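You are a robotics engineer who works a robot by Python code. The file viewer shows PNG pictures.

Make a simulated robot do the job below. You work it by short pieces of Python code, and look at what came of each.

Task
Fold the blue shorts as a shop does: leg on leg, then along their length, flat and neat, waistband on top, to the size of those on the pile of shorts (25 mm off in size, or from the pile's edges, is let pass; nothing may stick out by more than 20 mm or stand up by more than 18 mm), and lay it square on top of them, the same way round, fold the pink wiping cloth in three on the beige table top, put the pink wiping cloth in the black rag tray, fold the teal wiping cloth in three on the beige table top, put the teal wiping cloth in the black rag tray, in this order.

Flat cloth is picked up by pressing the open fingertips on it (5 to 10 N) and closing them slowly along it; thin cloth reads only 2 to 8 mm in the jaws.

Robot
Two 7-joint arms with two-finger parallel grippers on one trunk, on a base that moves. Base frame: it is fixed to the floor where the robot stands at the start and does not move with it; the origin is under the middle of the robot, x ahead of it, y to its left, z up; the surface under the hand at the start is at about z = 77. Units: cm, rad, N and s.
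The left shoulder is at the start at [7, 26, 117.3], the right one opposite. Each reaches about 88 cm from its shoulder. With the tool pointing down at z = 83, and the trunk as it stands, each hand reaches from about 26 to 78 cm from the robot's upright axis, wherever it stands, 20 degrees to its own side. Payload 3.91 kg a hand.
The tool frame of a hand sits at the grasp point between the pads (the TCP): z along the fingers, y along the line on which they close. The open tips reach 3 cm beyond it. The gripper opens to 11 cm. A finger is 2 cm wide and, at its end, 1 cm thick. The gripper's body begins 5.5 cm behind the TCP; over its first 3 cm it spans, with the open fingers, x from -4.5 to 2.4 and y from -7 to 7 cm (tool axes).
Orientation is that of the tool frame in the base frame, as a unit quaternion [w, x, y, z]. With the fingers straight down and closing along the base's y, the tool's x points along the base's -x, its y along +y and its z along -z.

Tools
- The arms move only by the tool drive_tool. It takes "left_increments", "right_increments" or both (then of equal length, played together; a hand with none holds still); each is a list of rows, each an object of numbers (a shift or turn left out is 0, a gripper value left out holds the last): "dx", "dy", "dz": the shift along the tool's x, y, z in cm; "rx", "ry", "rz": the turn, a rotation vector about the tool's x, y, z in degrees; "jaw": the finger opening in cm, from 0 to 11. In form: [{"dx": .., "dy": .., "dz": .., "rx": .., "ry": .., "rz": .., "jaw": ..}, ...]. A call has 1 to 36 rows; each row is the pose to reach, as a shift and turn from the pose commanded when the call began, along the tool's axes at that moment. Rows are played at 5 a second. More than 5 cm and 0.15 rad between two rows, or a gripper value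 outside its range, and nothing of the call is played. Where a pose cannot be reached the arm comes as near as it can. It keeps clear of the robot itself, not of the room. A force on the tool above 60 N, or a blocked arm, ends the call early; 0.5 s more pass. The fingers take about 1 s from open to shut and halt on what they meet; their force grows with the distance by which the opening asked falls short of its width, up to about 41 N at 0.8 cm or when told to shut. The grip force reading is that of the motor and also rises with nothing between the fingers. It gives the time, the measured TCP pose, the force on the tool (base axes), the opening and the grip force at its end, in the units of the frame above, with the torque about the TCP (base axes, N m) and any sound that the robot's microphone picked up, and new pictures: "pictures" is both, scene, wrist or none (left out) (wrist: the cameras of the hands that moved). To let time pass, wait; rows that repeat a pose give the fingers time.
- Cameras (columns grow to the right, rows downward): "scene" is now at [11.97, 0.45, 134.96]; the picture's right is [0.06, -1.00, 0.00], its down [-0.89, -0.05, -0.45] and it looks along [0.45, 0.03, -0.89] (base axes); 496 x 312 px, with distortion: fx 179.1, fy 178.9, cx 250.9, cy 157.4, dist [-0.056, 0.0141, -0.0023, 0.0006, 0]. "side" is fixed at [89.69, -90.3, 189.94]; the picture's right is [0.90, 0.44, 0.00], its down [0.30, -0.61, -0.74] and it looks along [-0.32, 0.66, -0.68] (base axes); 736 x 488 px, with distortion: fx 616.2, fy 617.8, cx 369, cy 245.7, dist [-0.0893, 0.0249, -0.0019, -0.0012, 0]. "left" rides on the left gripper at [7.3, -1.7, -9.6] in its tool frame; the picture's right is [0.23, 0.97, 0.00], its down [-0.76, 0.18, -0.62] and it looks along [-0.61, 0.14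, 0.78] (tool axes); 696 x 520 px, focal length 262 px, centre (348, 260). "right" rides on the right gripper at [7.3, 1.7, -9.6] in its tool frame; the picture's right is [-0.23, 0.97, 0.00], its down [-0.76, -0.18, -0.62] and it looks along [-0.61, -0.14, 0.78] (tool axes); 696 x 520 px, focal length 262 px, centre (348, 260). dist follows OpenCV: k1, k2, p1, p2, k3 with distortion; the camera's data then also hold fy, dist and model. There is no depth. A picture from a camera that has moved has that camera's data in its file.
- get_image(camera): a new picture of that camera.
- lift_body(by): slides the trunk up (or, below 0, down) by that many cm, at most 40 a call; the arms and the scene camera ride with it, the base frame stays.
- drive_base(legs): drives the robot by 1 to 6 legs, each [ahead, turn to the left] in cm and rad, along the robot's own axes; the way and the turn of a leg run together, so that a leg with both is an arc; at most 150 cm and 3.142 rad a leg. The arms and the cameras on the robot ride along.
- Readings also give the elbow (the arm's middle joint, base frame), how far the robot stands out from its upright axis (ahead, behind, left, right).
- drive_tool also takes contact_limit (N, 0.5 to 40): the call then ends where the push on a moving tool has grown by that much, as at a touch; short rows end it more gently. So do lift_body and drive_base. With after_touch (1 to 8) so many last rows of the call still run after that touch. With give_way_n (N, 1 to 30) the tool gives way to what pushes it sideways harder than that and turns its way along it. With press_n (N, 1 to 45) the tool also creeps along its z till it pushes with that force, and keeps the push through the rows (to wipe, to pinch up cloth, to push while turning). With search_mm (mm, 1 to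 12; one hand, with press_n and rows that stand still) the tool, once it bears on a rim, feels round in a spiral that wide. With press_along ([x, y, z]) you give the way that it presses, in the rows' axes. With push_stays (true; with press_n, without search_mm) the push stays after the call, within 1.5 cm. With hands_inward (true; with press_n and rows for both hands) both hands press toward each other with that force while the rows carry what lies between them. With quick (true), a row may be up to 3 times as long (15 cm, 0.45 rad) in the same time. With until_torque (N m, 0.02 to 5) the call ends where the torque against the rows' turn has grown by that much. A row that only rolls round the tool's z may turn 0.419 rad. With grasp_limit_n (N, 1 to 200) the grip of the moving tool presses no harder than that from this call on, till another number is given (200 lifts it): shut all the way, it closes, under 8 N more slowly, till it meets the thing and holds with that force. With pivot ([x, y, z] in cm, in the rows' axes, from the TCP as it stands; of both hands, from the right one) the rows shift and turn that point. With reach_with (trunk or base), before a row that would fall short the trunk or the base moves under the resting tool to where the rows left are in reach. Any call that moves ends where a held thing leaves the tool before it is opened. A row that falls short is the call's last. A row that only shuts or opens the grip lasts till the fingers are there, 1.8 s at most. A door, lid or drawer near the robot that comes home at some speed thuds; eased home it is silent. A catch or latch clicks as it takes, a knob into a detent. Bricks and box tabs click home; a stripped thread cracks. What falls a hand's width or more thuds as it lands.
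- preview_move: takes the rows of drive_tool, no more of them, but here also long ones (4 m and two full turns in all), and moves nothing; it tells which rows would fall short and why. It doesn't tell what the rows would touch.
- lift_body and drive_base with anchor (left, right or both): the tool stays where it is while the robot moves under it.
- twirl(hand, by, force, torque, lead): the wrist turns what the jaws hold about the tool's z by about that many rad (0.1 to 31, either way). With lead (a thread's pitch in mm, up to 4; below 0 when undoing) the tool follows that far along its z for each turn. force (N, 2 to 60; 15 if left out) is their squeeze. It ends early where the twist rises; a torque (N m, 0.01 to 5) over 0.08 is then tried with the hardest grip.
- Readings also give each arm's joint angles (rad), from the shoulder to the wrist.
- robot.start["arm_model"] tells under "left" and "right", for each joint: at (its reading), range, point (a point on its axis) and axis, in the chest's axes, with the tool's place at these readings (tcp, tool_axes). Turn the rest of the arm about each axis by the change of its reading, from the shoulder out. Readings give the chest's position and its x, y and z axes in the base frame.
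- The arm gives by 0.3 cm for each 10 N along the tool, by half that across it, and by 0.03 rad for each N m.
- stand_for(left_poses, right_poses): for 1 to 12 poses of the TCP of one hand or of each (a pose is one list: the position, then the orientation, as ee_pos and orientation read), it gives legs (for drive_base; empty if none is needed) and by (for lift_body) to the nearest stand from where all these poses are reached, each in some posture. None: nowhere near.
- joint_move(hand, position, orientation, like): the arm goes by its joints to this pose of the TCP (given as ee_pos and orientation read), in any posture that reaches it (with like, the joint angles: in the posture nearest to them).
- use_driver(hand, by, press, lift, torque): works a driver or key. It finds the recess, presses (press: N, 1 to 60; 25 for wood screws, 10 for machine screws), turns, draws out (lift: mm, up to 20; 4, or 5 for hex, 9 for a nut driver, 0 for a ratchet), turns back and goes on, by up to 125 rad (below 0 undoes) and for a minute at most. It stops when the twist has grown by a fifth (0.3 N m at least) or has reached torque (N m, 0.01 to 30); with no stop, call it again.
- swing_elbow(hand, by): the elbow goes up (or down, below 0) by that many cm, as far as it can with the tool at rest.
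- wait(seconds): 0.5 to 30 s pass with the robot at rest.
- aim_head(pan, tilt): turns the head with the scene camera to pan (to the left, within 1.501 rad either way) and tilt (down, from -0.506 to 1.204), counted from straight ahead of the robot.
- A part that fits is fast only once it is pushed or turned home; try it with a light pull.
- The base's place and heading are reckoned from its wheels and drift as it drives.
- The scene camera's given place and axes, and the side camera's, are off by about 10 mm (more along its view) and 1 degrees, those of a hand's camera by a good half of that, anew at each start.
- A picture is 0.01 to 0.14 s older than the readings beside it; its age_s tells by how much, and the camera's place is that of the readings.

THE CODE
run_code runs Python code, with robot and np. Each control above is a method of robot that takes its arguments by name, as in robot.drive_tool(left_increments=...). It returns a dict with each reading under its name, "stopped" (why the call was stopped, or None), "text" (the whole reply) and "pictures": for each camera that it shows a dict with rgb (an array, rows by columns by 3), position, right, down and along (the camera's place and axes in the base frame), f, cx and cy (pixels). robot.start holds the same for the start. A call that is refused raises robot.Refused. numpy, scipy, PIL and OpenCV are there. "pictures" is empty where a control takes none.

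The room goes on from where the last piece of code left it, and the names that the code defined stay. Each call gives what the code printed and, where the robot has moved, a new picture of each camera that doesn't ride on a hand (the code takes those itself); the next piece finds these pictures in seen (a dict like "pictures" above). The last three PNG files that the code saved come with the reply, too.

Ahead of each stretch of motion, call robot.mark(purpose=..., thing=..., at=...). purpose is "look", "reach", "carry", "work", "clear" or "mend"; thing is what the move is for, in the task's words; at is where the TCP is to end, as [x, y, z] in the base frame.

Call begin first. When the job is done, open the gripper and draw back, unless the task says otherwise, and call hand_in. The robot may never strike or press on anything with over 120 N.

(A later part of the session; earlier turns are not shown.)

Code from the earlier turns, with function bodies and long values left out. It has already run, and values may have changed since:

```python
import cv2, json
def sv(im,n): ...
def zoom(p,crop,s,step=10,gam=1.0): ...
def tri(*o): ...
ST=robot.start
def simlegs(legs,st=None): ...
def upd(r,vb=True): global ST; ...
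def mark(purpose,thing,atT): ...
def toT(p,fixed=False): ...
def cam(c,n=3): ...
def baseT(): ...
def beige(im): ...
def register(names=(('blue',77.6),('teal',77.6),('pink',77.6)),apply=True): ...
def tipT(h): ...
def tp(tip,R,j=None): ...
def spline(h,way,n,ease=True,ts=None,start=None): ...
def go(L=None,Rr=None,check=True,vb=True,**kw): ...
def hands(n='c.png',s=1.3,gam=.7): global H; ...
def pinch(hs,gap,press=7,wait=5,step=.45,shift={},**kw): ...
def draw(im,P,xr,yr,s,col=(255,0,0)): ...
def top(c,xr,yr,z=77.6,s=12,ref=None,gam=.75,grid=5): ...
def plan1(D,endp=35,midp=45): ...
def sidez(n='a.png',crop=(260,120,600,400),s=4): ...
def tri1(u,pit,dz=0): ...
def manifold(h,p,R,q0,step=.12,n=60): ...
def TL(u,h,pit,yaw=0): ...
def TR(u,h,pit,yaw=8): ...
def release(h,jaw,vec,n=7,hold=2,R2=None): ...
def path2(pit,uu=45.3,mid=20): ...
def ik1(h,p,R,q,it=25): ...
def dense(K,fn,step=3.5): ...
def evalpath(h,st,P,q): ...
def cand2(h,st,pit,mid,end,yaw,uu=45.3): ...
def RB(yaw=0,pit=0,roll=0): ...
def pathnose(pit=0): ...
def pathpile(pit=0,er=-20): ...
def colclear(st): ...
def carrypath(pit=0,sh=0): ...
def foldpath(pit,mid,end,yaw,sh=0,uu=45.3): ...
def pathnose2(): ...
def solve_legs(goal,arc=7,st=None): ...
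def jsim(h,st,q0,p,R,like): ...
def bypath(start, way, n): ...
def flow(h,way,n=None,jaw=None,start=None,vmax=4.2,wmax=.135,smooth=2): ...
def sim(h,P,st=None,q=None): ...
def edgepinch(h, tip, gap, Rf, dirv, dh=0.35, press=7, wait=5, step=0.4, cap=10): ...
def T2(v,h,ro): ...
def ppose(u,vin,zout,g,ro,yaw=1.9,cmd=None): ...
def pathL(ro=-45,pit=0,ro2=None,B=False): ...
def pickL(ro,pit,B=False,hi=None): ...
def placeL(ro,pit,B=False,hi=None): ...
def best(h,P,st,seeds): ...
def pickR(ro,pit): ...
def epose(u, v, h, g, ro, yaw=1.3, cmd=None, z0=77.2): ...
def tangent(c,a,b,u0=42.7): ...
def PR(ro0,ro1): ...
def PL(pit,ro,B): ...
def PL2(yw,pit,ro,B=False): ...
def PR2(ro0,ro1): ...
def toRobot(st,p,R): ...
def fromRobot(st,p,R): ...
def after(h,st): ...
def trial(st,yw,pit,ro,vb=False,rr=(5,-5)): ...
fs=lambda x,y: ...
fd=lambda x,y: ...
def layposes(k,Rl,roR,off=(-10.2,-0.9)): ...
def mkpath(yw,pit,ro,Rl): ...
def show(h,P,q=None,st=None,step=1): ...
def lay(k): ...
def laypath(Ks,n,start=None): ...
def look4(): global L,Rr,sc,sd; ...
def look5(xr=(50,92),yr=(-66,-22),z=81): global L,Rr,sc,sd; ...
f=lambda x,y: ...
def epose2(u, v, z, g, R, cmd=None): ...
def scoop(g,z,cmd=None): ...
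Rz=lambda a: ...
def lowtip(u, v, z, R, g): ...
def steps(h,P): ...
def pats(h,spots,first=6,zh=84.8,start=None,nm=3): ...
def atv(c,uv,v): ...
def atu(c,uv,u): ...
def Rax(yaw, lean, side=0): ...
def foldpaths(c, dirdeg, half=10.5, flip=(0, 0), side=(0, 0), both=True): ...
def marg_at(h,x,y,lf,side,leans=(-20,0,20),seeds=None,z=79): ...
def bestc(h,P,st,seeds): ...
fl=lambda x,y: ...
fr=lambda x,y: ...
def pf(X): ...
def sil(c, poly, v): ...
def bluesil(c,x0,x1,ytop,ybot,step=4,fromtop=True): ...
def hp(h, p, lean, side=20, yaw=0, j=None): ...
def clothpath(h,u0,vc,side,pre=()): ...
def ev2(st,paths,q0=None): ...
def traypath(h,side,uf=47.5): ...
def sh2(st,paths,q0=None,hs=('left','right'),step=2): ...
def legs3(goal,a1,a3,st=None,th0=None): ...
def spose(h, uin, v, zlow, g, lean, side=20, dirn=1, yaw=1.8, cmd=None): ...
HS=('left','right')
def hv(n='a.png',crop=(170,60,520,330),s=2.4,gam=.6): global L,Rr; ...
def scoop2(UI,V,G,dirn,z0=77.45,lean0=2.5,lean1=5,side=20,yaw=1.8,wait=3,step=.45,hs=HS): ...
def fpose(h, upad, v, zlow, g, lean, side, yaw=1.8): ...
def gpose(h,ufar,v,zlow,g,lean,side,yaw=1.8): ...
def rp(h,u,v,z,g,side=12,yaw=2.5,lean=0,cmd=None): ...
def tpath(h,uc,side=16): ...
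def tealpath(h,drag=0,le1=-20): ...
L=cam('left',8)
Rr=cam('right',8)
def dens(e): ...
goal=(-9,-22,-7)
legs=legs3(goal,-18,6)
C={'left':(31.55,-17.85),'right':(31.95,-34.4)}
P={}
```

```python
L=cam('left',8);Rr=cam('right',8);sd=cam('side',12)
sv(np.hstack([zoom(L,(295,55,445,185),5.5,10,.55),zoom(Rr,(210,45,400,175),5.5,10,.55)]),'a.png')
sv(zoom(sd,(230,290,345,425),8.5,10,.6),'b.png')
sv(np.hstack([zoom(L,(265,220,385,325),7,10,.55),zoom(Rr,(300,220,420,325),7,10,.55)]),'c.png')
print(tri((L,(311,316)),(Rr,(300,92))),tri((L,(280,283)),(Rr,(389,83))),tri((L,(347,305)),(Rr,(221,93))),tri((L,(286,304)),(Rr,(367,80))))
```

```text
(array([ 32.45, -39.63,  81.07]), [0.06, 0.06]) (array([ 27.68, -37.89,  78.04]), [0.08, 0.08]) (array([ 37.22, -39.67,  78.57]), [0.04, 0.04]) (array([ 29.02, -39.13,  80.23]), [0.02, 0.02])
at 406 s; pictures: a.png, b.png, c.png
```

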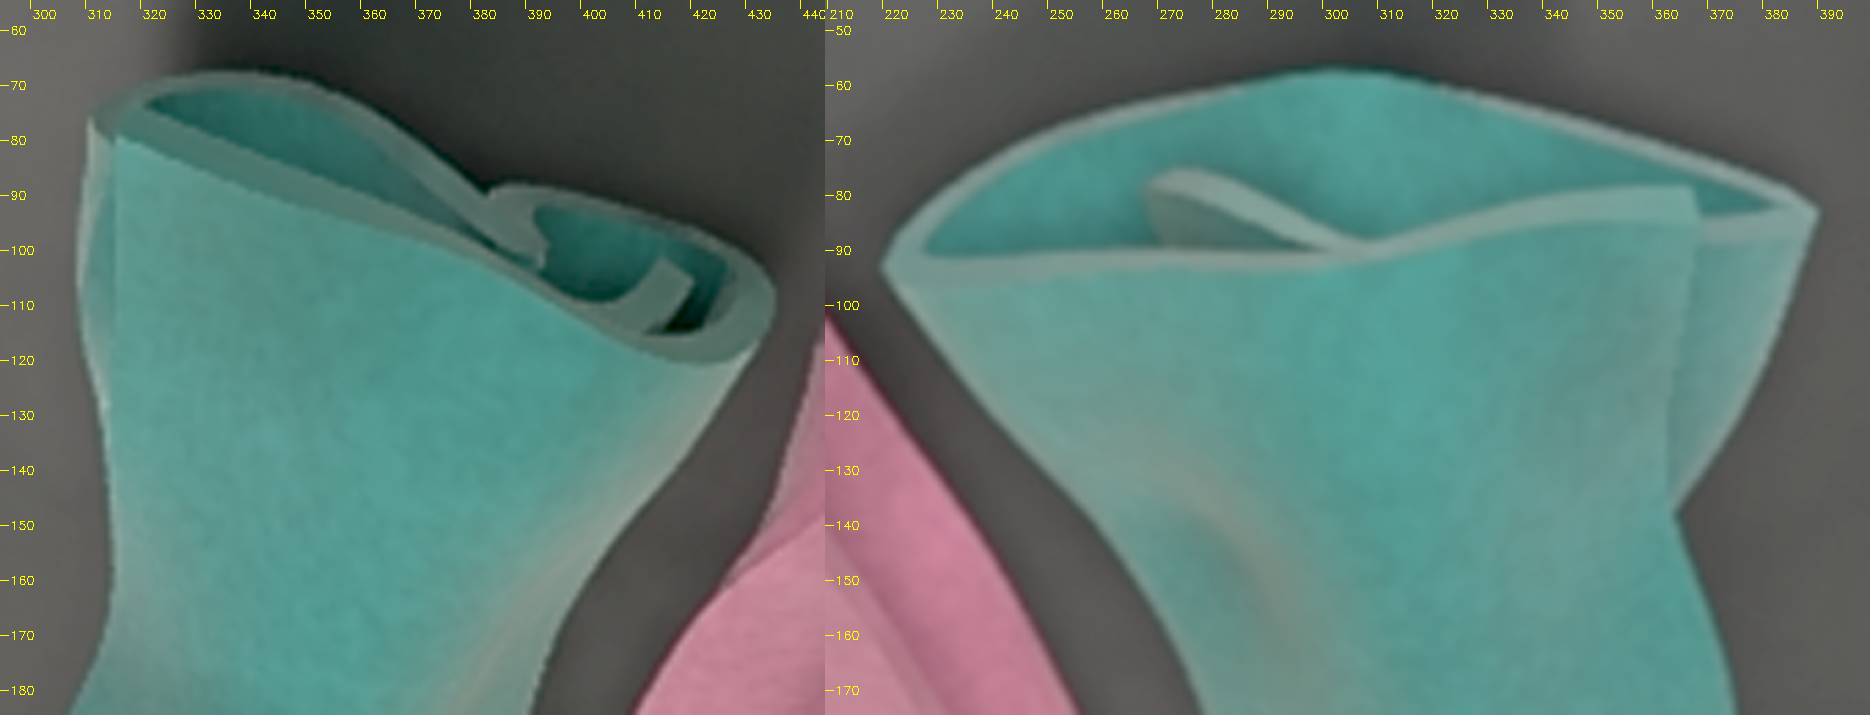

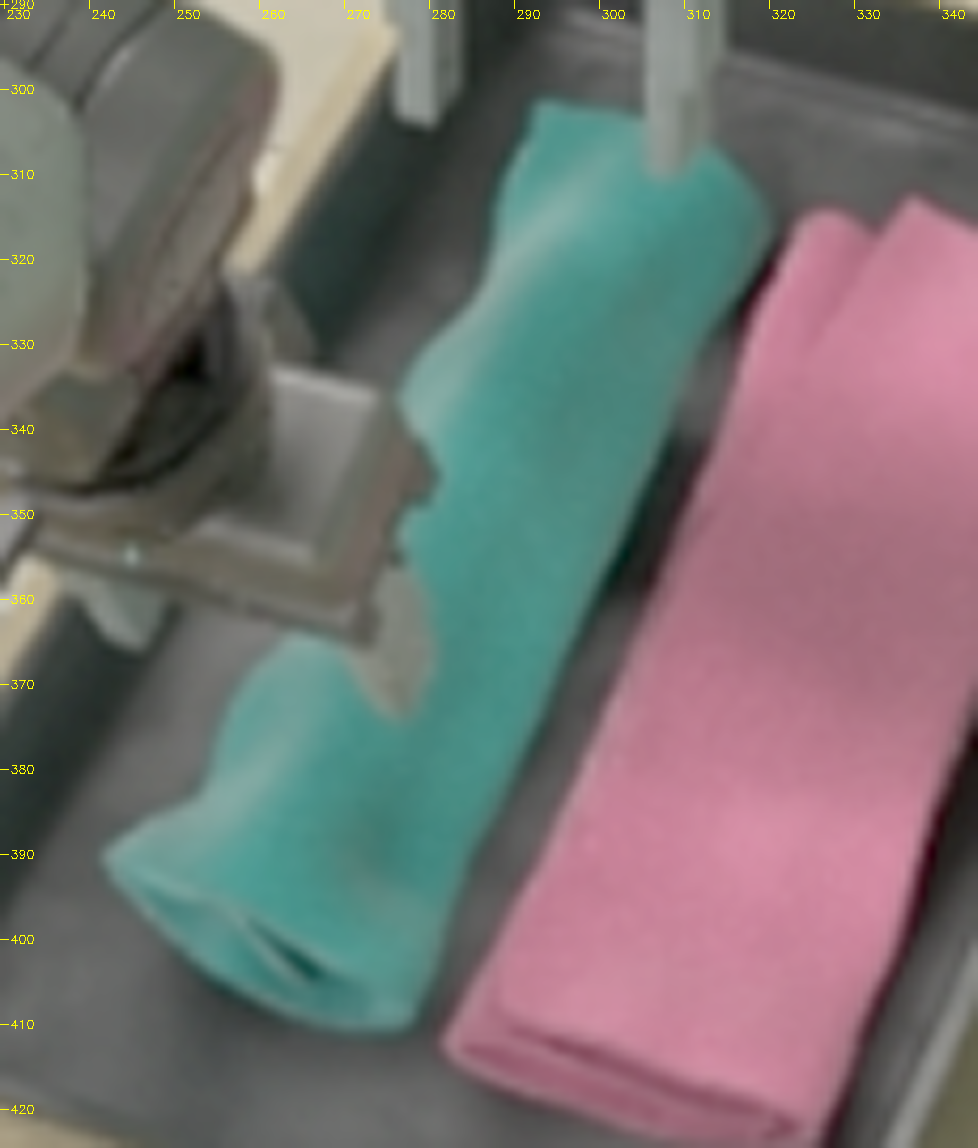

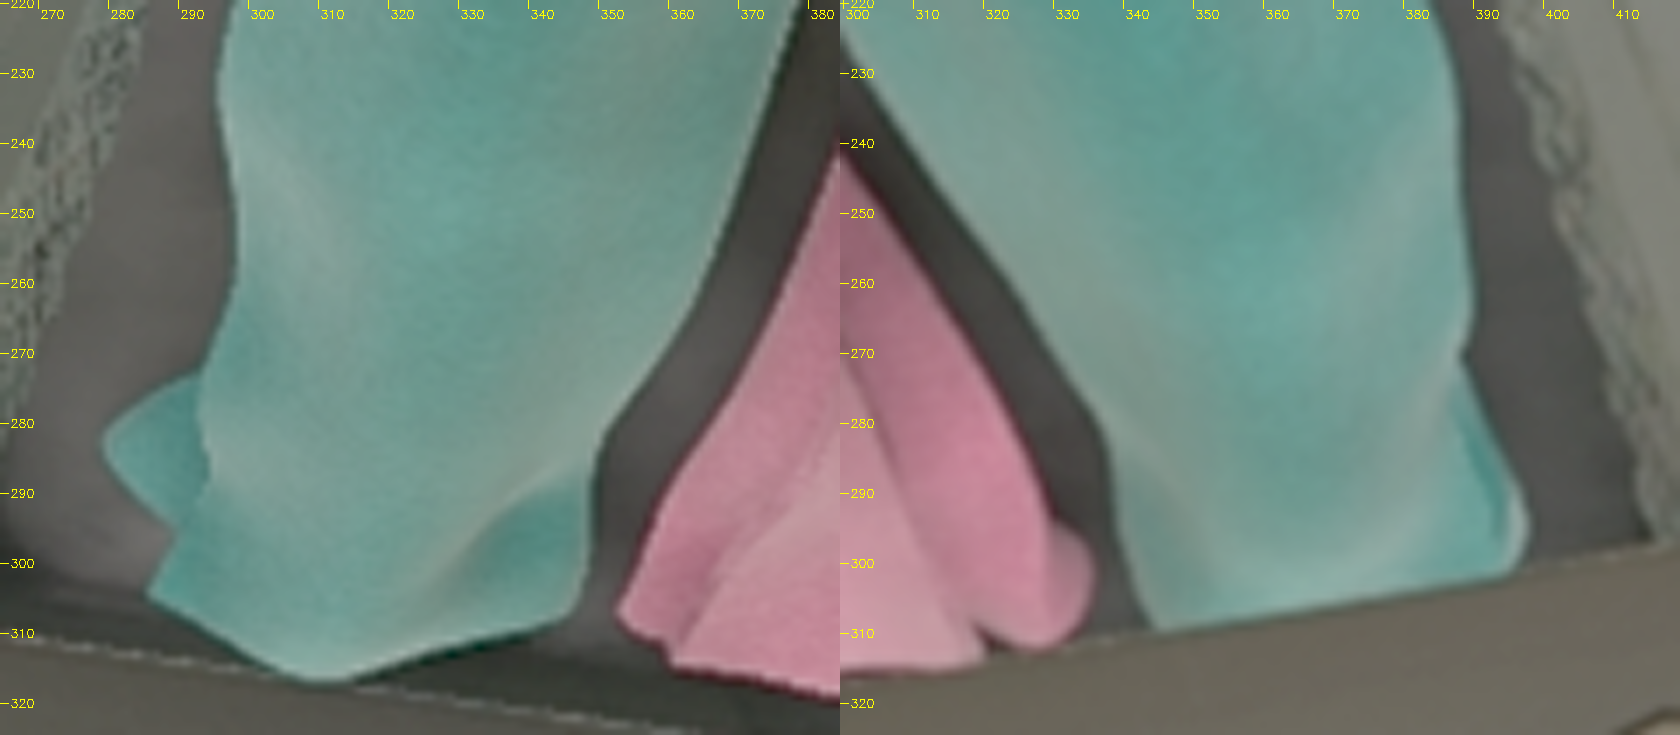

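```python
mark('mend','teal wiping cloth',(32.2,-26,81.3))
A={'left':(32.2,-14.9,4.4),'right':(32.45,-36.8,5.9)}
P={h:spline(h,[rp(h,A[h][0],A[h][1],82,A[h][2],9,1.5),rp(h,A[h][0],A[h][1],78.55,A[h][2],8,1.5)],9) for h in HS}
for h in HS:sim(h,P[h])
go(P['left'],P['right'])
hv('b.png')
KL=[(32.2,-14.9,4.4),(32.2,-14.9,4.4),(32.1,-14.9,4.95),(32.0,-14.85,5.5),(31.9,-14.8,6.05),(31.8,-14.75,6.6),(31.8,-14.6,6.6),(31.8,-14.5,6.6),(31.8,-14.4,6.6),(31.8,-14.4,6.6)]
KR=[(32.45,-36.8,5.9,1.5),(32.45,-36.8,5.9,1.5),(32.45,-36.8,5.9,1.5),(32.4,-36.9,5.9,1.5),(32.35,-37.1,6.3,2.5),(32.3,-37.4,6.7,4),(32.25,-37.8,6.7,6),(32.2,-38.1,6.7,7.5),(32.2,-38.4,6.7,9),(32.2,-38.4,6.7,9)]
Sl=[rp('left',u,v,78.3,g,8,1.5) for u,v,g in KL];Sr=[rp('right',u,v,78.2,g,8,y) for u,v,g,y in KR]
for p in (Sr[0],Sr[-1]):
    tip=p[0]+3*p[1][:,2];print(tip+p[1][:,1]*p[2]/2,tip-p[1][:,1]*p[2]/2)
```

```text
left rows 9 margin 0.19 jump 0.03 end [ 1.2   0.44 -1.78  2.01 -1.23 -0.47  1.63]
right rows 9 margin 0.27 jump 0.02 end [ 1.27  0.34 -1.83  1.87 -1.15 -0.34  1.32]
t 408.9 stopped None base [ -6.9 -23.1  -6.3] chest z 126.04
  left [ 32.24 -14.48  81.73] zdir [ 0.   -0.14 -0.99] gap 4.39 gf 0.1 F [-0.1, 0.8, 5.2] q [1.23, 0.431, -1.813, 2.009, -1.197, -0.456, 1.628]
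  right [ 32.44 -37.26  81.65] zdir [-0.    0.14 -0.99] gap 5.95 gf 0.1 F [-0.2, 0.4, 0.5] q [1.278, 0.347, -1.841, 1.869, -1.148, -0.342, 1.323]
[ 29.5  -36.88  78.33] [ 35.4  -36.72  78.33]
[ 28.89 -38.92  78.33] [ 35.51 -37.88  78.33]
at 409 s; pictures: scene, side, b.png
```

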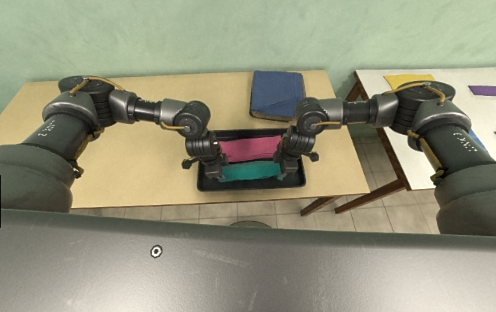

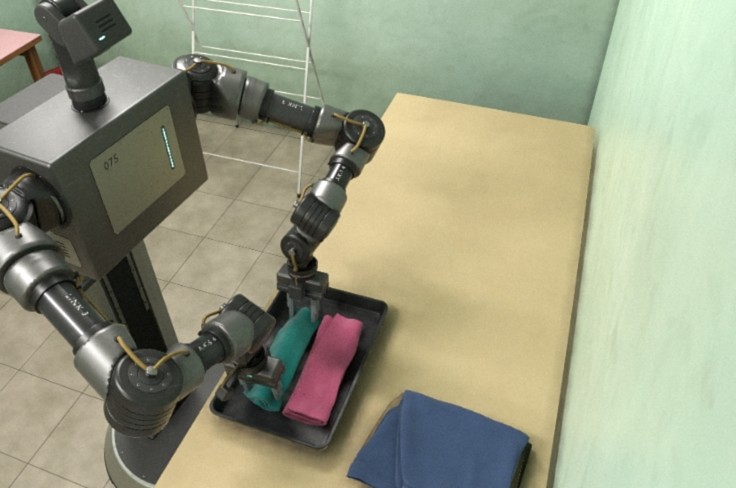

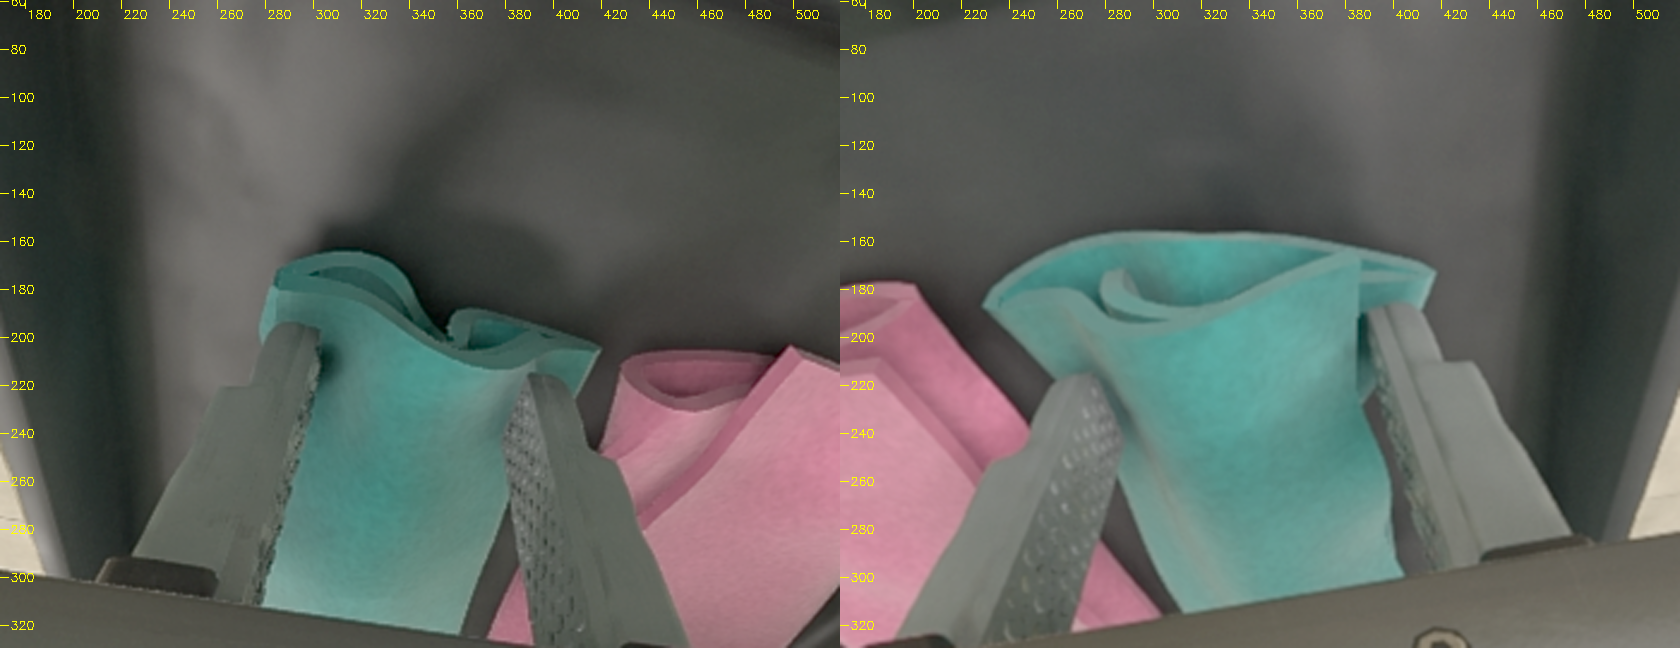

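```python
LE=[-2,-3.5,-3.5,-3,-2.5,-2,-2,-2,-2,-2]
Sl=[rp('left',u,v,78.35,g,8,1.5,le) for (u,v,g),le in zip(KL,LE)]
go(Sl,Sr,check=False,press_n=6)
print(tipT('left'),tipT('right'))
hv()
sv(np.hstack([top('scene',(18,58),(-52,2),78.6,14,gam=.6),top('side',(18,58),(-52,2),78.6,14,gam=.6)]),'c.png')
```

```text
t 411.3 stopped None base [ -6.9 -23.1  -6.3] chest z 126.05
  left [ 31.77 -14.04  81.08] zdir [-0.03 -0.14 -0.99] gap 6.57 gf 0.1 F [0.0, -1.5, 4.0] q [1.21, 0.45, -1.808, 1.995, -1.178, -0.433, 1.597]
  right [ 32.32 -38.57  81.07] zdir [-0.02  0.14 -0.99] gap 6.73 gf 0.0 F [-0.4, 3.0, 7.4] q [1.274, 0.38, -1.855, 1.861, -1.124, -0.321, 1.154]
[ 31.69 -14.47  78.11] [ 32.26 -38.14  78.1 ]
at 411 s; pictures: scene, side, a.png, c.png
```

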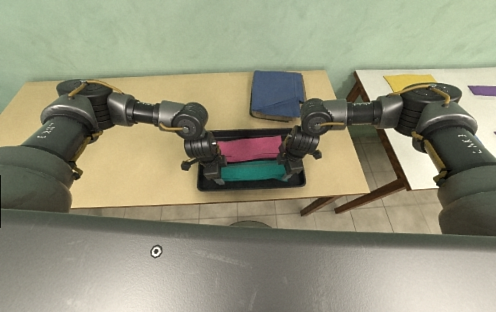

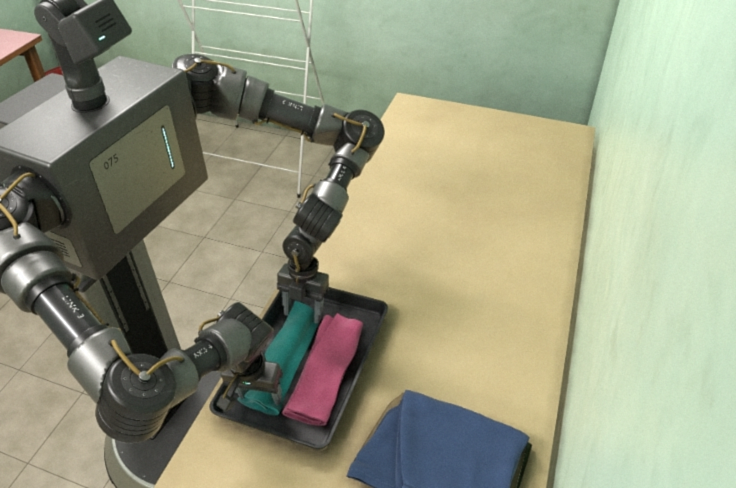

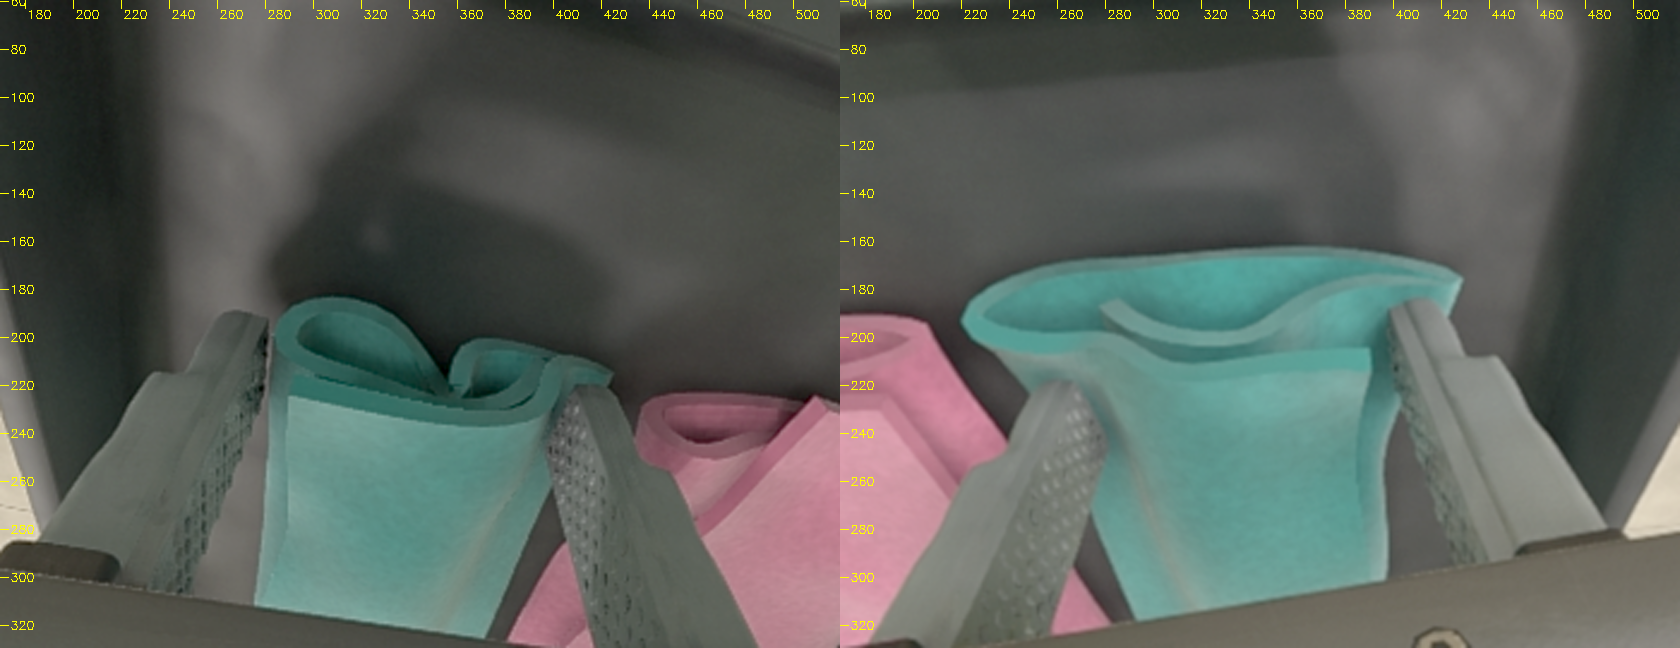

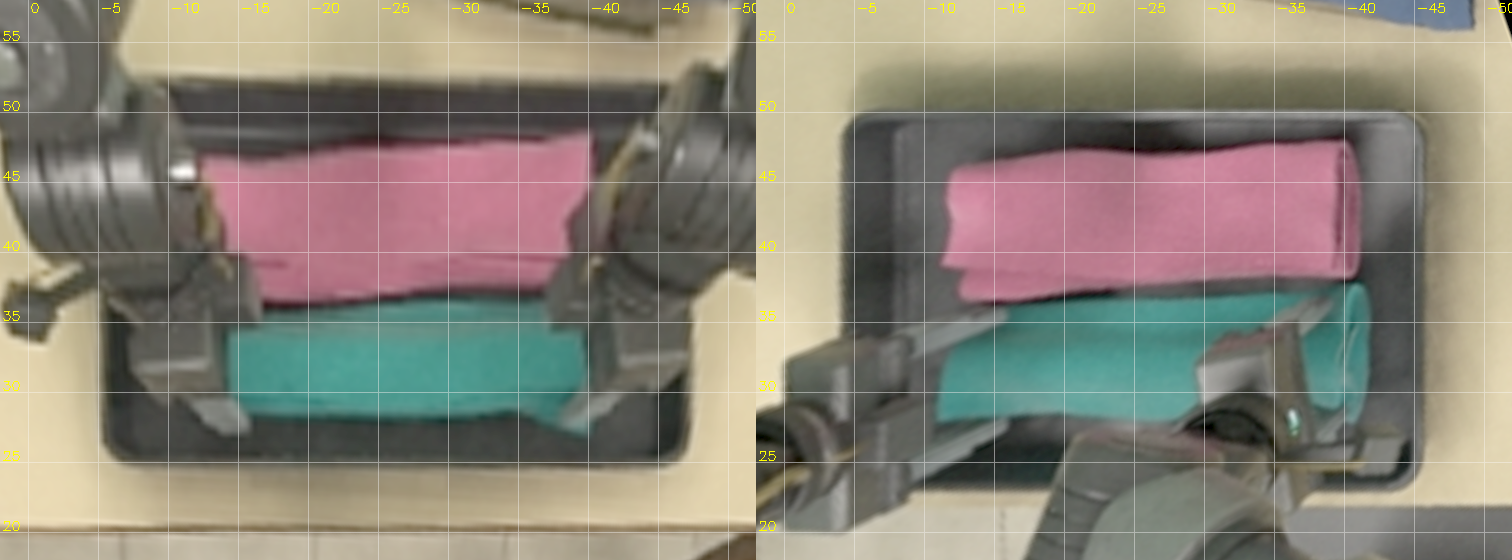

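```python
P={}
P['left']=spline('left',[rp('left',31.7,-14.5,80,6.6,9,1.5,-1),rp('left',31.8,-15.5,83.5,6.4,12,1.5,0)],6)
P['right']=spline('right',[rp('right',32.2,-38.1,80,6.7,9,8),rp('right',32.2,-36,83.5,6.4,12,3,0)],6)
go(P['left'],P['right'])
L=cam('left',8);Rr=cam('right',8);sd=cam('side',12)
sv(np.hstack([zoom(L,(250,80,460,325),4,10,.55),zoom(Rr,(210,60,420,305),4,10,.55)]),'a.png')
sv(np.hstack([top(L,(22,42),(-32,-8),78.6,32,grid=2),top(Rr,(22,42),(-44,-20),78.6,32,grid=2)]),'b.png')
sv(np.hstack([zoom(sd,(230,290,345,425),6,10,.6),cv2.resize(top('scene',(22,49),(-46,-8),78.8,30,gam=.6),(1140,810))]),'c.png')
```

```text
t 413.1 stopped None base [ -6.9 -23.1  -6.3] chest z 126.04
  left [ 31.82 -14.86  86.48] zdir [ 0.   -0.21 -0.98] gap 6.48 gf 0.1 F [0.1, 0.2, 0.4] q [1.293, 0.478, -1.749, 2.147, -1.225, -0.412, 1.719]
  right [ 32.23 -36.71  86.38] zdir [-0.02  0.2  -0.98] gap 6.33 gf 0.0 F [-0.2, 0.3, 0.2] q [1.342, 0.389, -1.773, 1.979, -1.18, -0.267, 1.363]
at 413 s; pictures: scene, side, a.png, b.png, c.png
```

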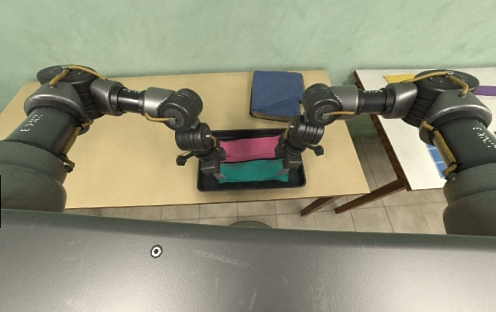

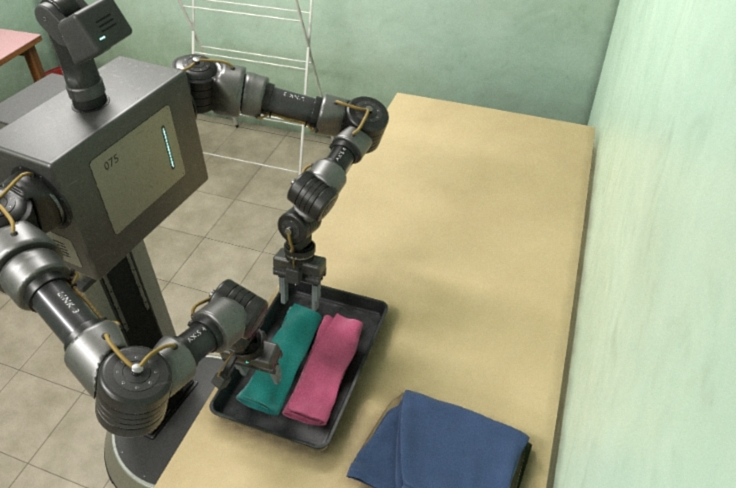

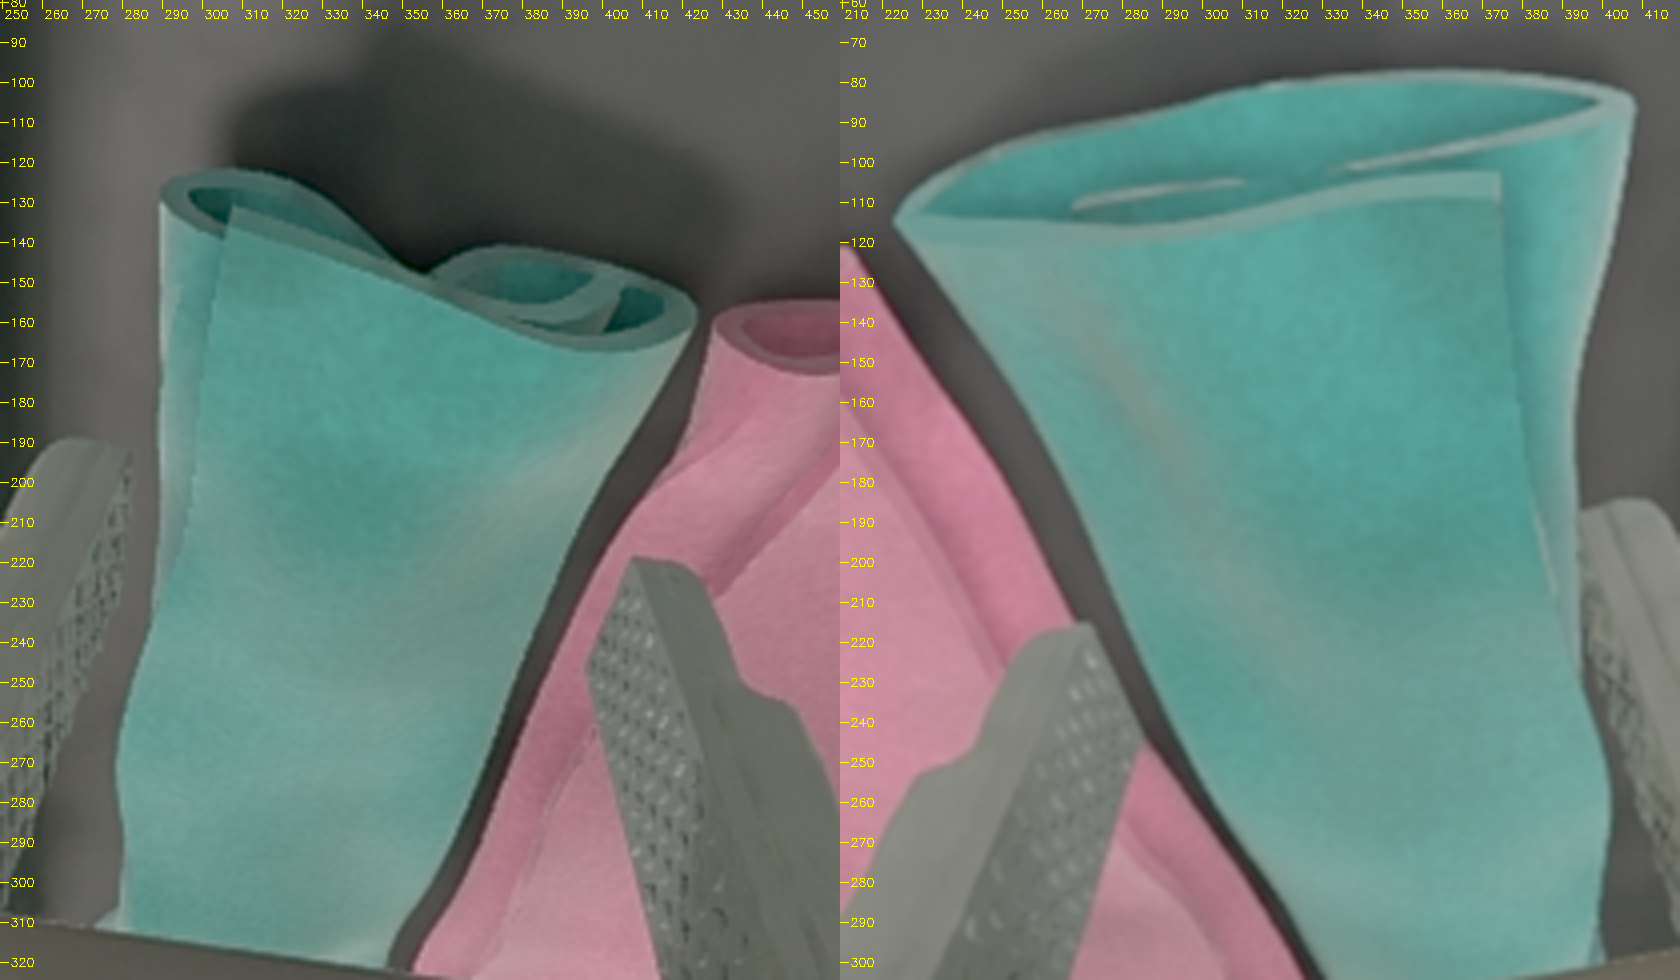

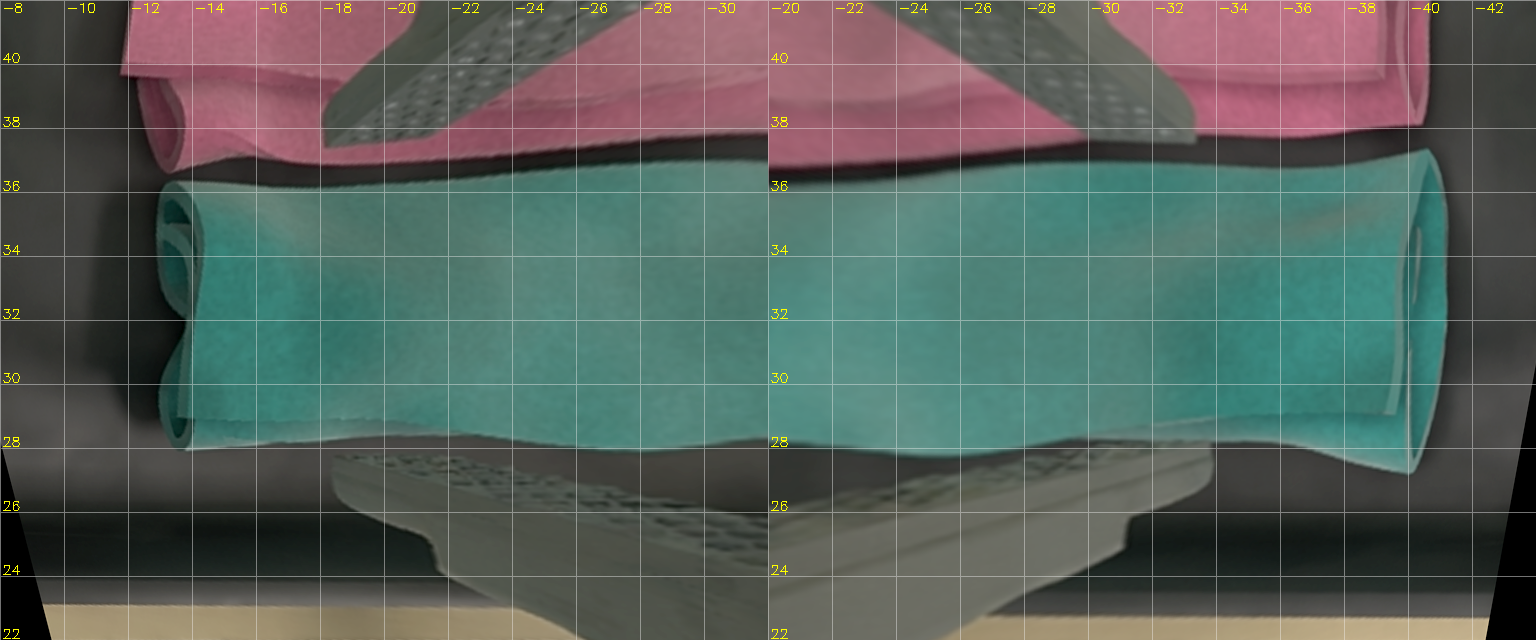

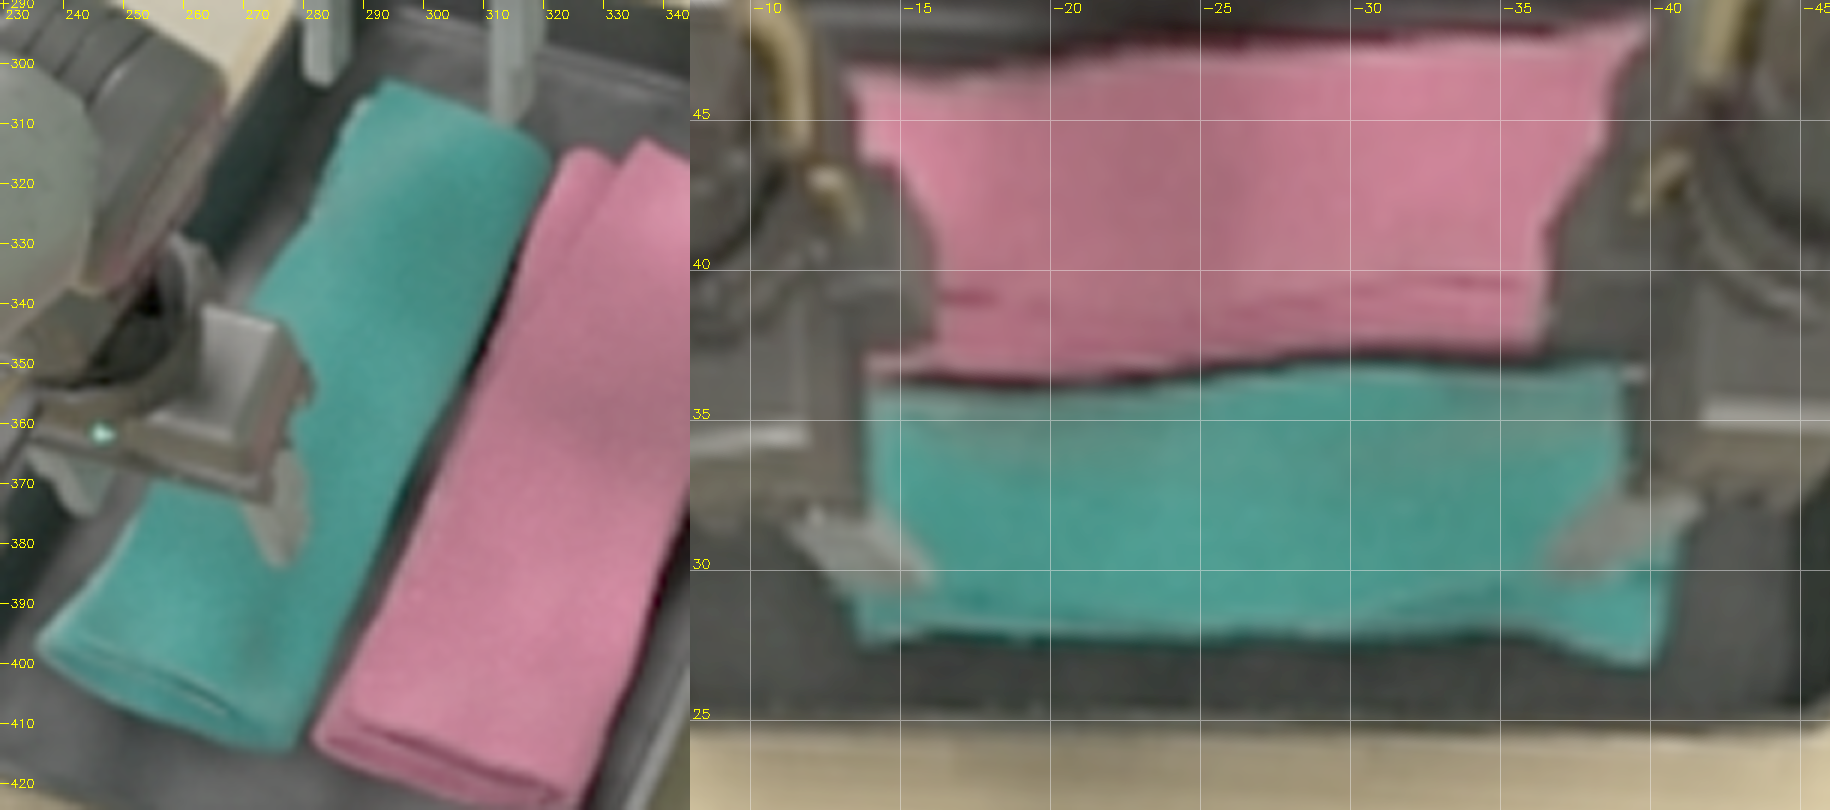

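```python
mark('mend','teal wiping cloth',(31.8,-25.5,81.3))
P={}
for h,u,v,yw in(('left',32.0,-16.0,1.5),('right',32.4,-34.6,1.5)):
    Q=spline(h,[rp(h,u,v,81.4,1.6,9,yw)],5)
    Q+=[rp(h,u+du,v,z,g,8,yw) for du,z,g in((0,80.6,1.6),(-.05,79.9,1.6),(-.15,79.3,2.0),(-.3,78.8,2.6),(-.4,78.4,3.2),(-.45,78.15,3.8),(-.45,78.1,4.4),(-.45,78.1,4.4))]
    P[h]=Q;print(steps(h,Q));sim(h,Q)
go(P['left'],P['right'])
hv()
```

```text
(np.float64(0.81), 0.017)
left rows 13 margin 0.22 jump 0.02 end [ 1.21  0.41 -1.81  2.01 -1.21 -0.48  1.66]
(np.float64(0.81), 0.017)
right rows 13 margin 0.26 jump 0.02 end [ 1.26  0.28 -1.84  1.85 -1.16 -0.36  1.36]
t 415.8 stopped None base [ -6.9 -23.1  -6.3] chest z 126.06
  left [ 31.64 -15.64  81.53] zdir [ 0.   -0.14 -0.99] gap 4.33 gf 0.1 F [2.4, 0.6, 8.9] q [1.21, 0.4, -1.798, 2.0, -1.218, -0.471, 1.66]
  right [ 32.1  -35.02  81.58] zdir [-0.    0.15 -0.99] gap 4.39 gf 0.2 F [1.8, 0.9, 10.9] q [1.258, 0.297, -1.822, 1.852, -1.169, -0.354, 1.356]
at 416 s; pictures: scene, side, a.png
```

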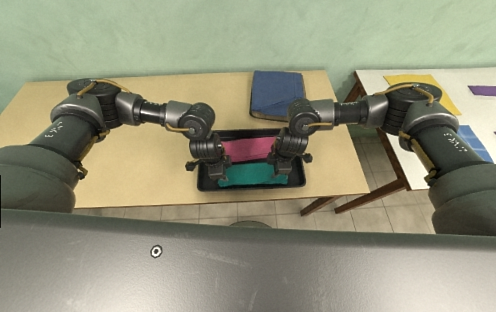

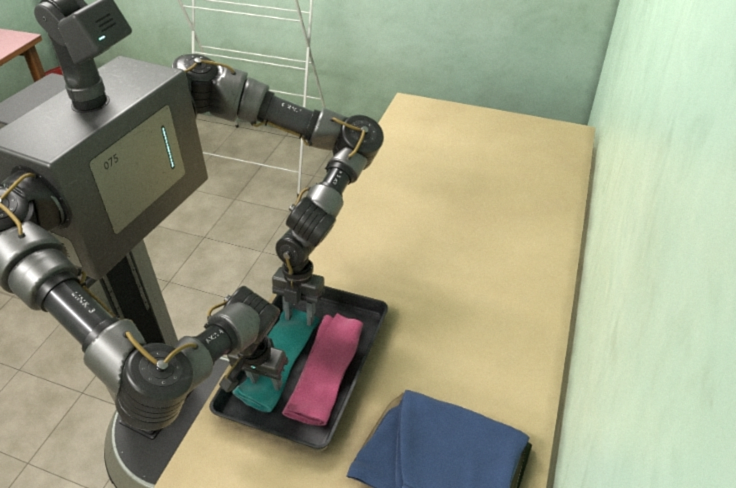

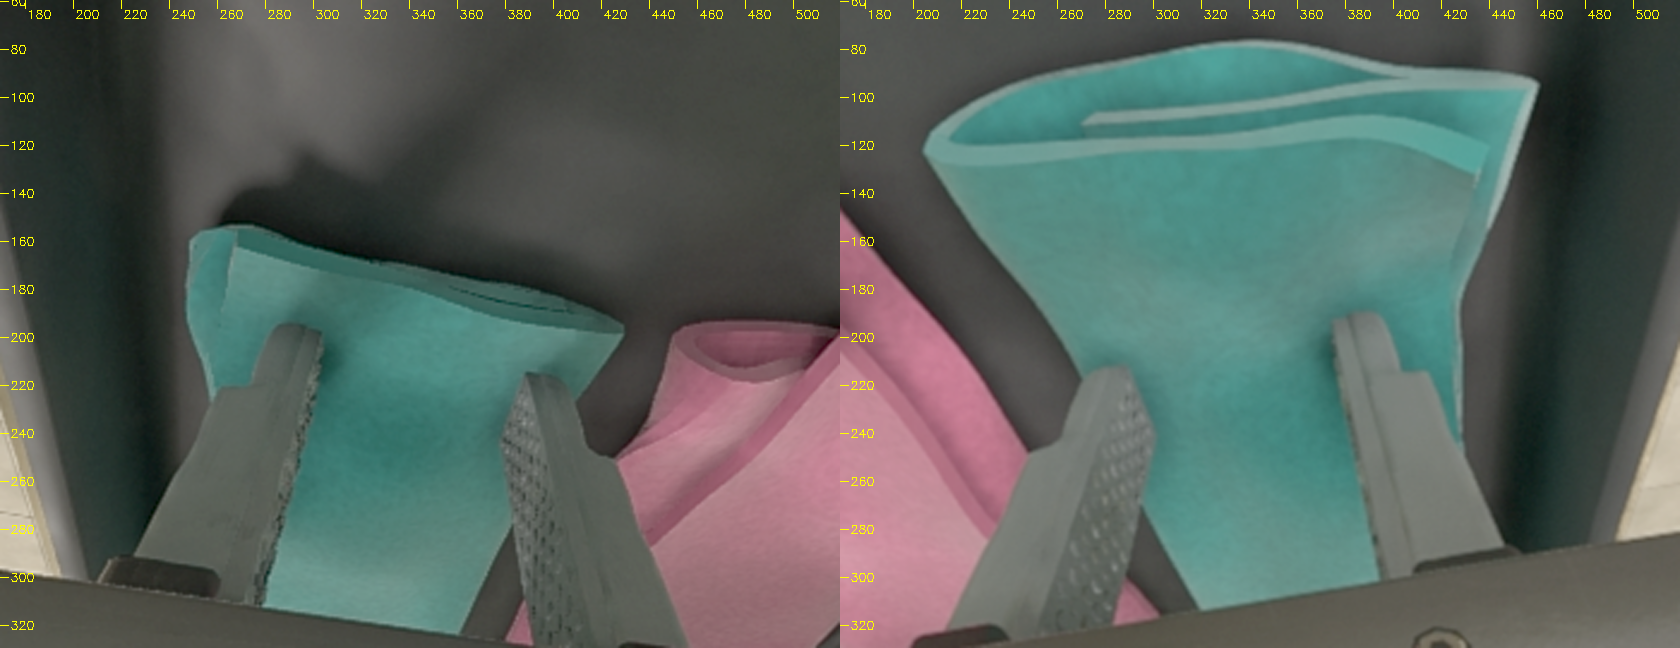

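```python
mark('clear','teal wiping cloth',(32,-25.5,89))
P={}
for h,sg in(('left',1),('right',-1)):
    t=tipT(h)
    P[h]=spline(h,[hp(h,t+[0,0,1.8],0,8.5,1.5,4.4),hp(h,t+[.8,sg*.5,7.2],0,15,1.5,5.5)],7)
go(P['left'],P['right'])
L=cam('left',8);Rr=cam('right',8);sd=cam('side',12)
sv(np.hstack([zoom(L,(250,70,460,325),4,10,.55),zoom(Rr,(210,50,420,305),4,10,.55)]),'a.png')
sv(np.hstack([top(L,(22,42),(-32,-8),78.6,32,grid=2),top(Rr,(22,42),(-44,-20),78.6,32,grid=2)]),'b.png')
sv(np.hstack([zoom(sd,(225,290,365,425),6,10,.6),cv2.resize(top('scene',(22,49),(-46,-8),78.8,30,gam=.6),(1140,810))]),'c.png')
```

```text
t 417.9 stopped None base [ -6.9 -23.1  -6.3] chest z 126.06
  left [ 32.35 -14.68  88.36] zdir [ 0.   -0.26 -0.97] gap 5.47 gf 0.1 F [0.1, -0.2, 0.0] q [1.316, 0.529, -1.719, 2.182, -1.194, -0.38, 1.686]
  right [ 32.77 -35.85  88.32] zdir [-0.    0.26 -0.97] gap 5.62 gf 0.1 F [-0.2, 0.5, 0.3] q [1.358, 0.412, -1.735, 2.009, -1.159, -0.251, 1.388]
at 418 s; pictures: scene, side, a.png, b.png, c.png
```

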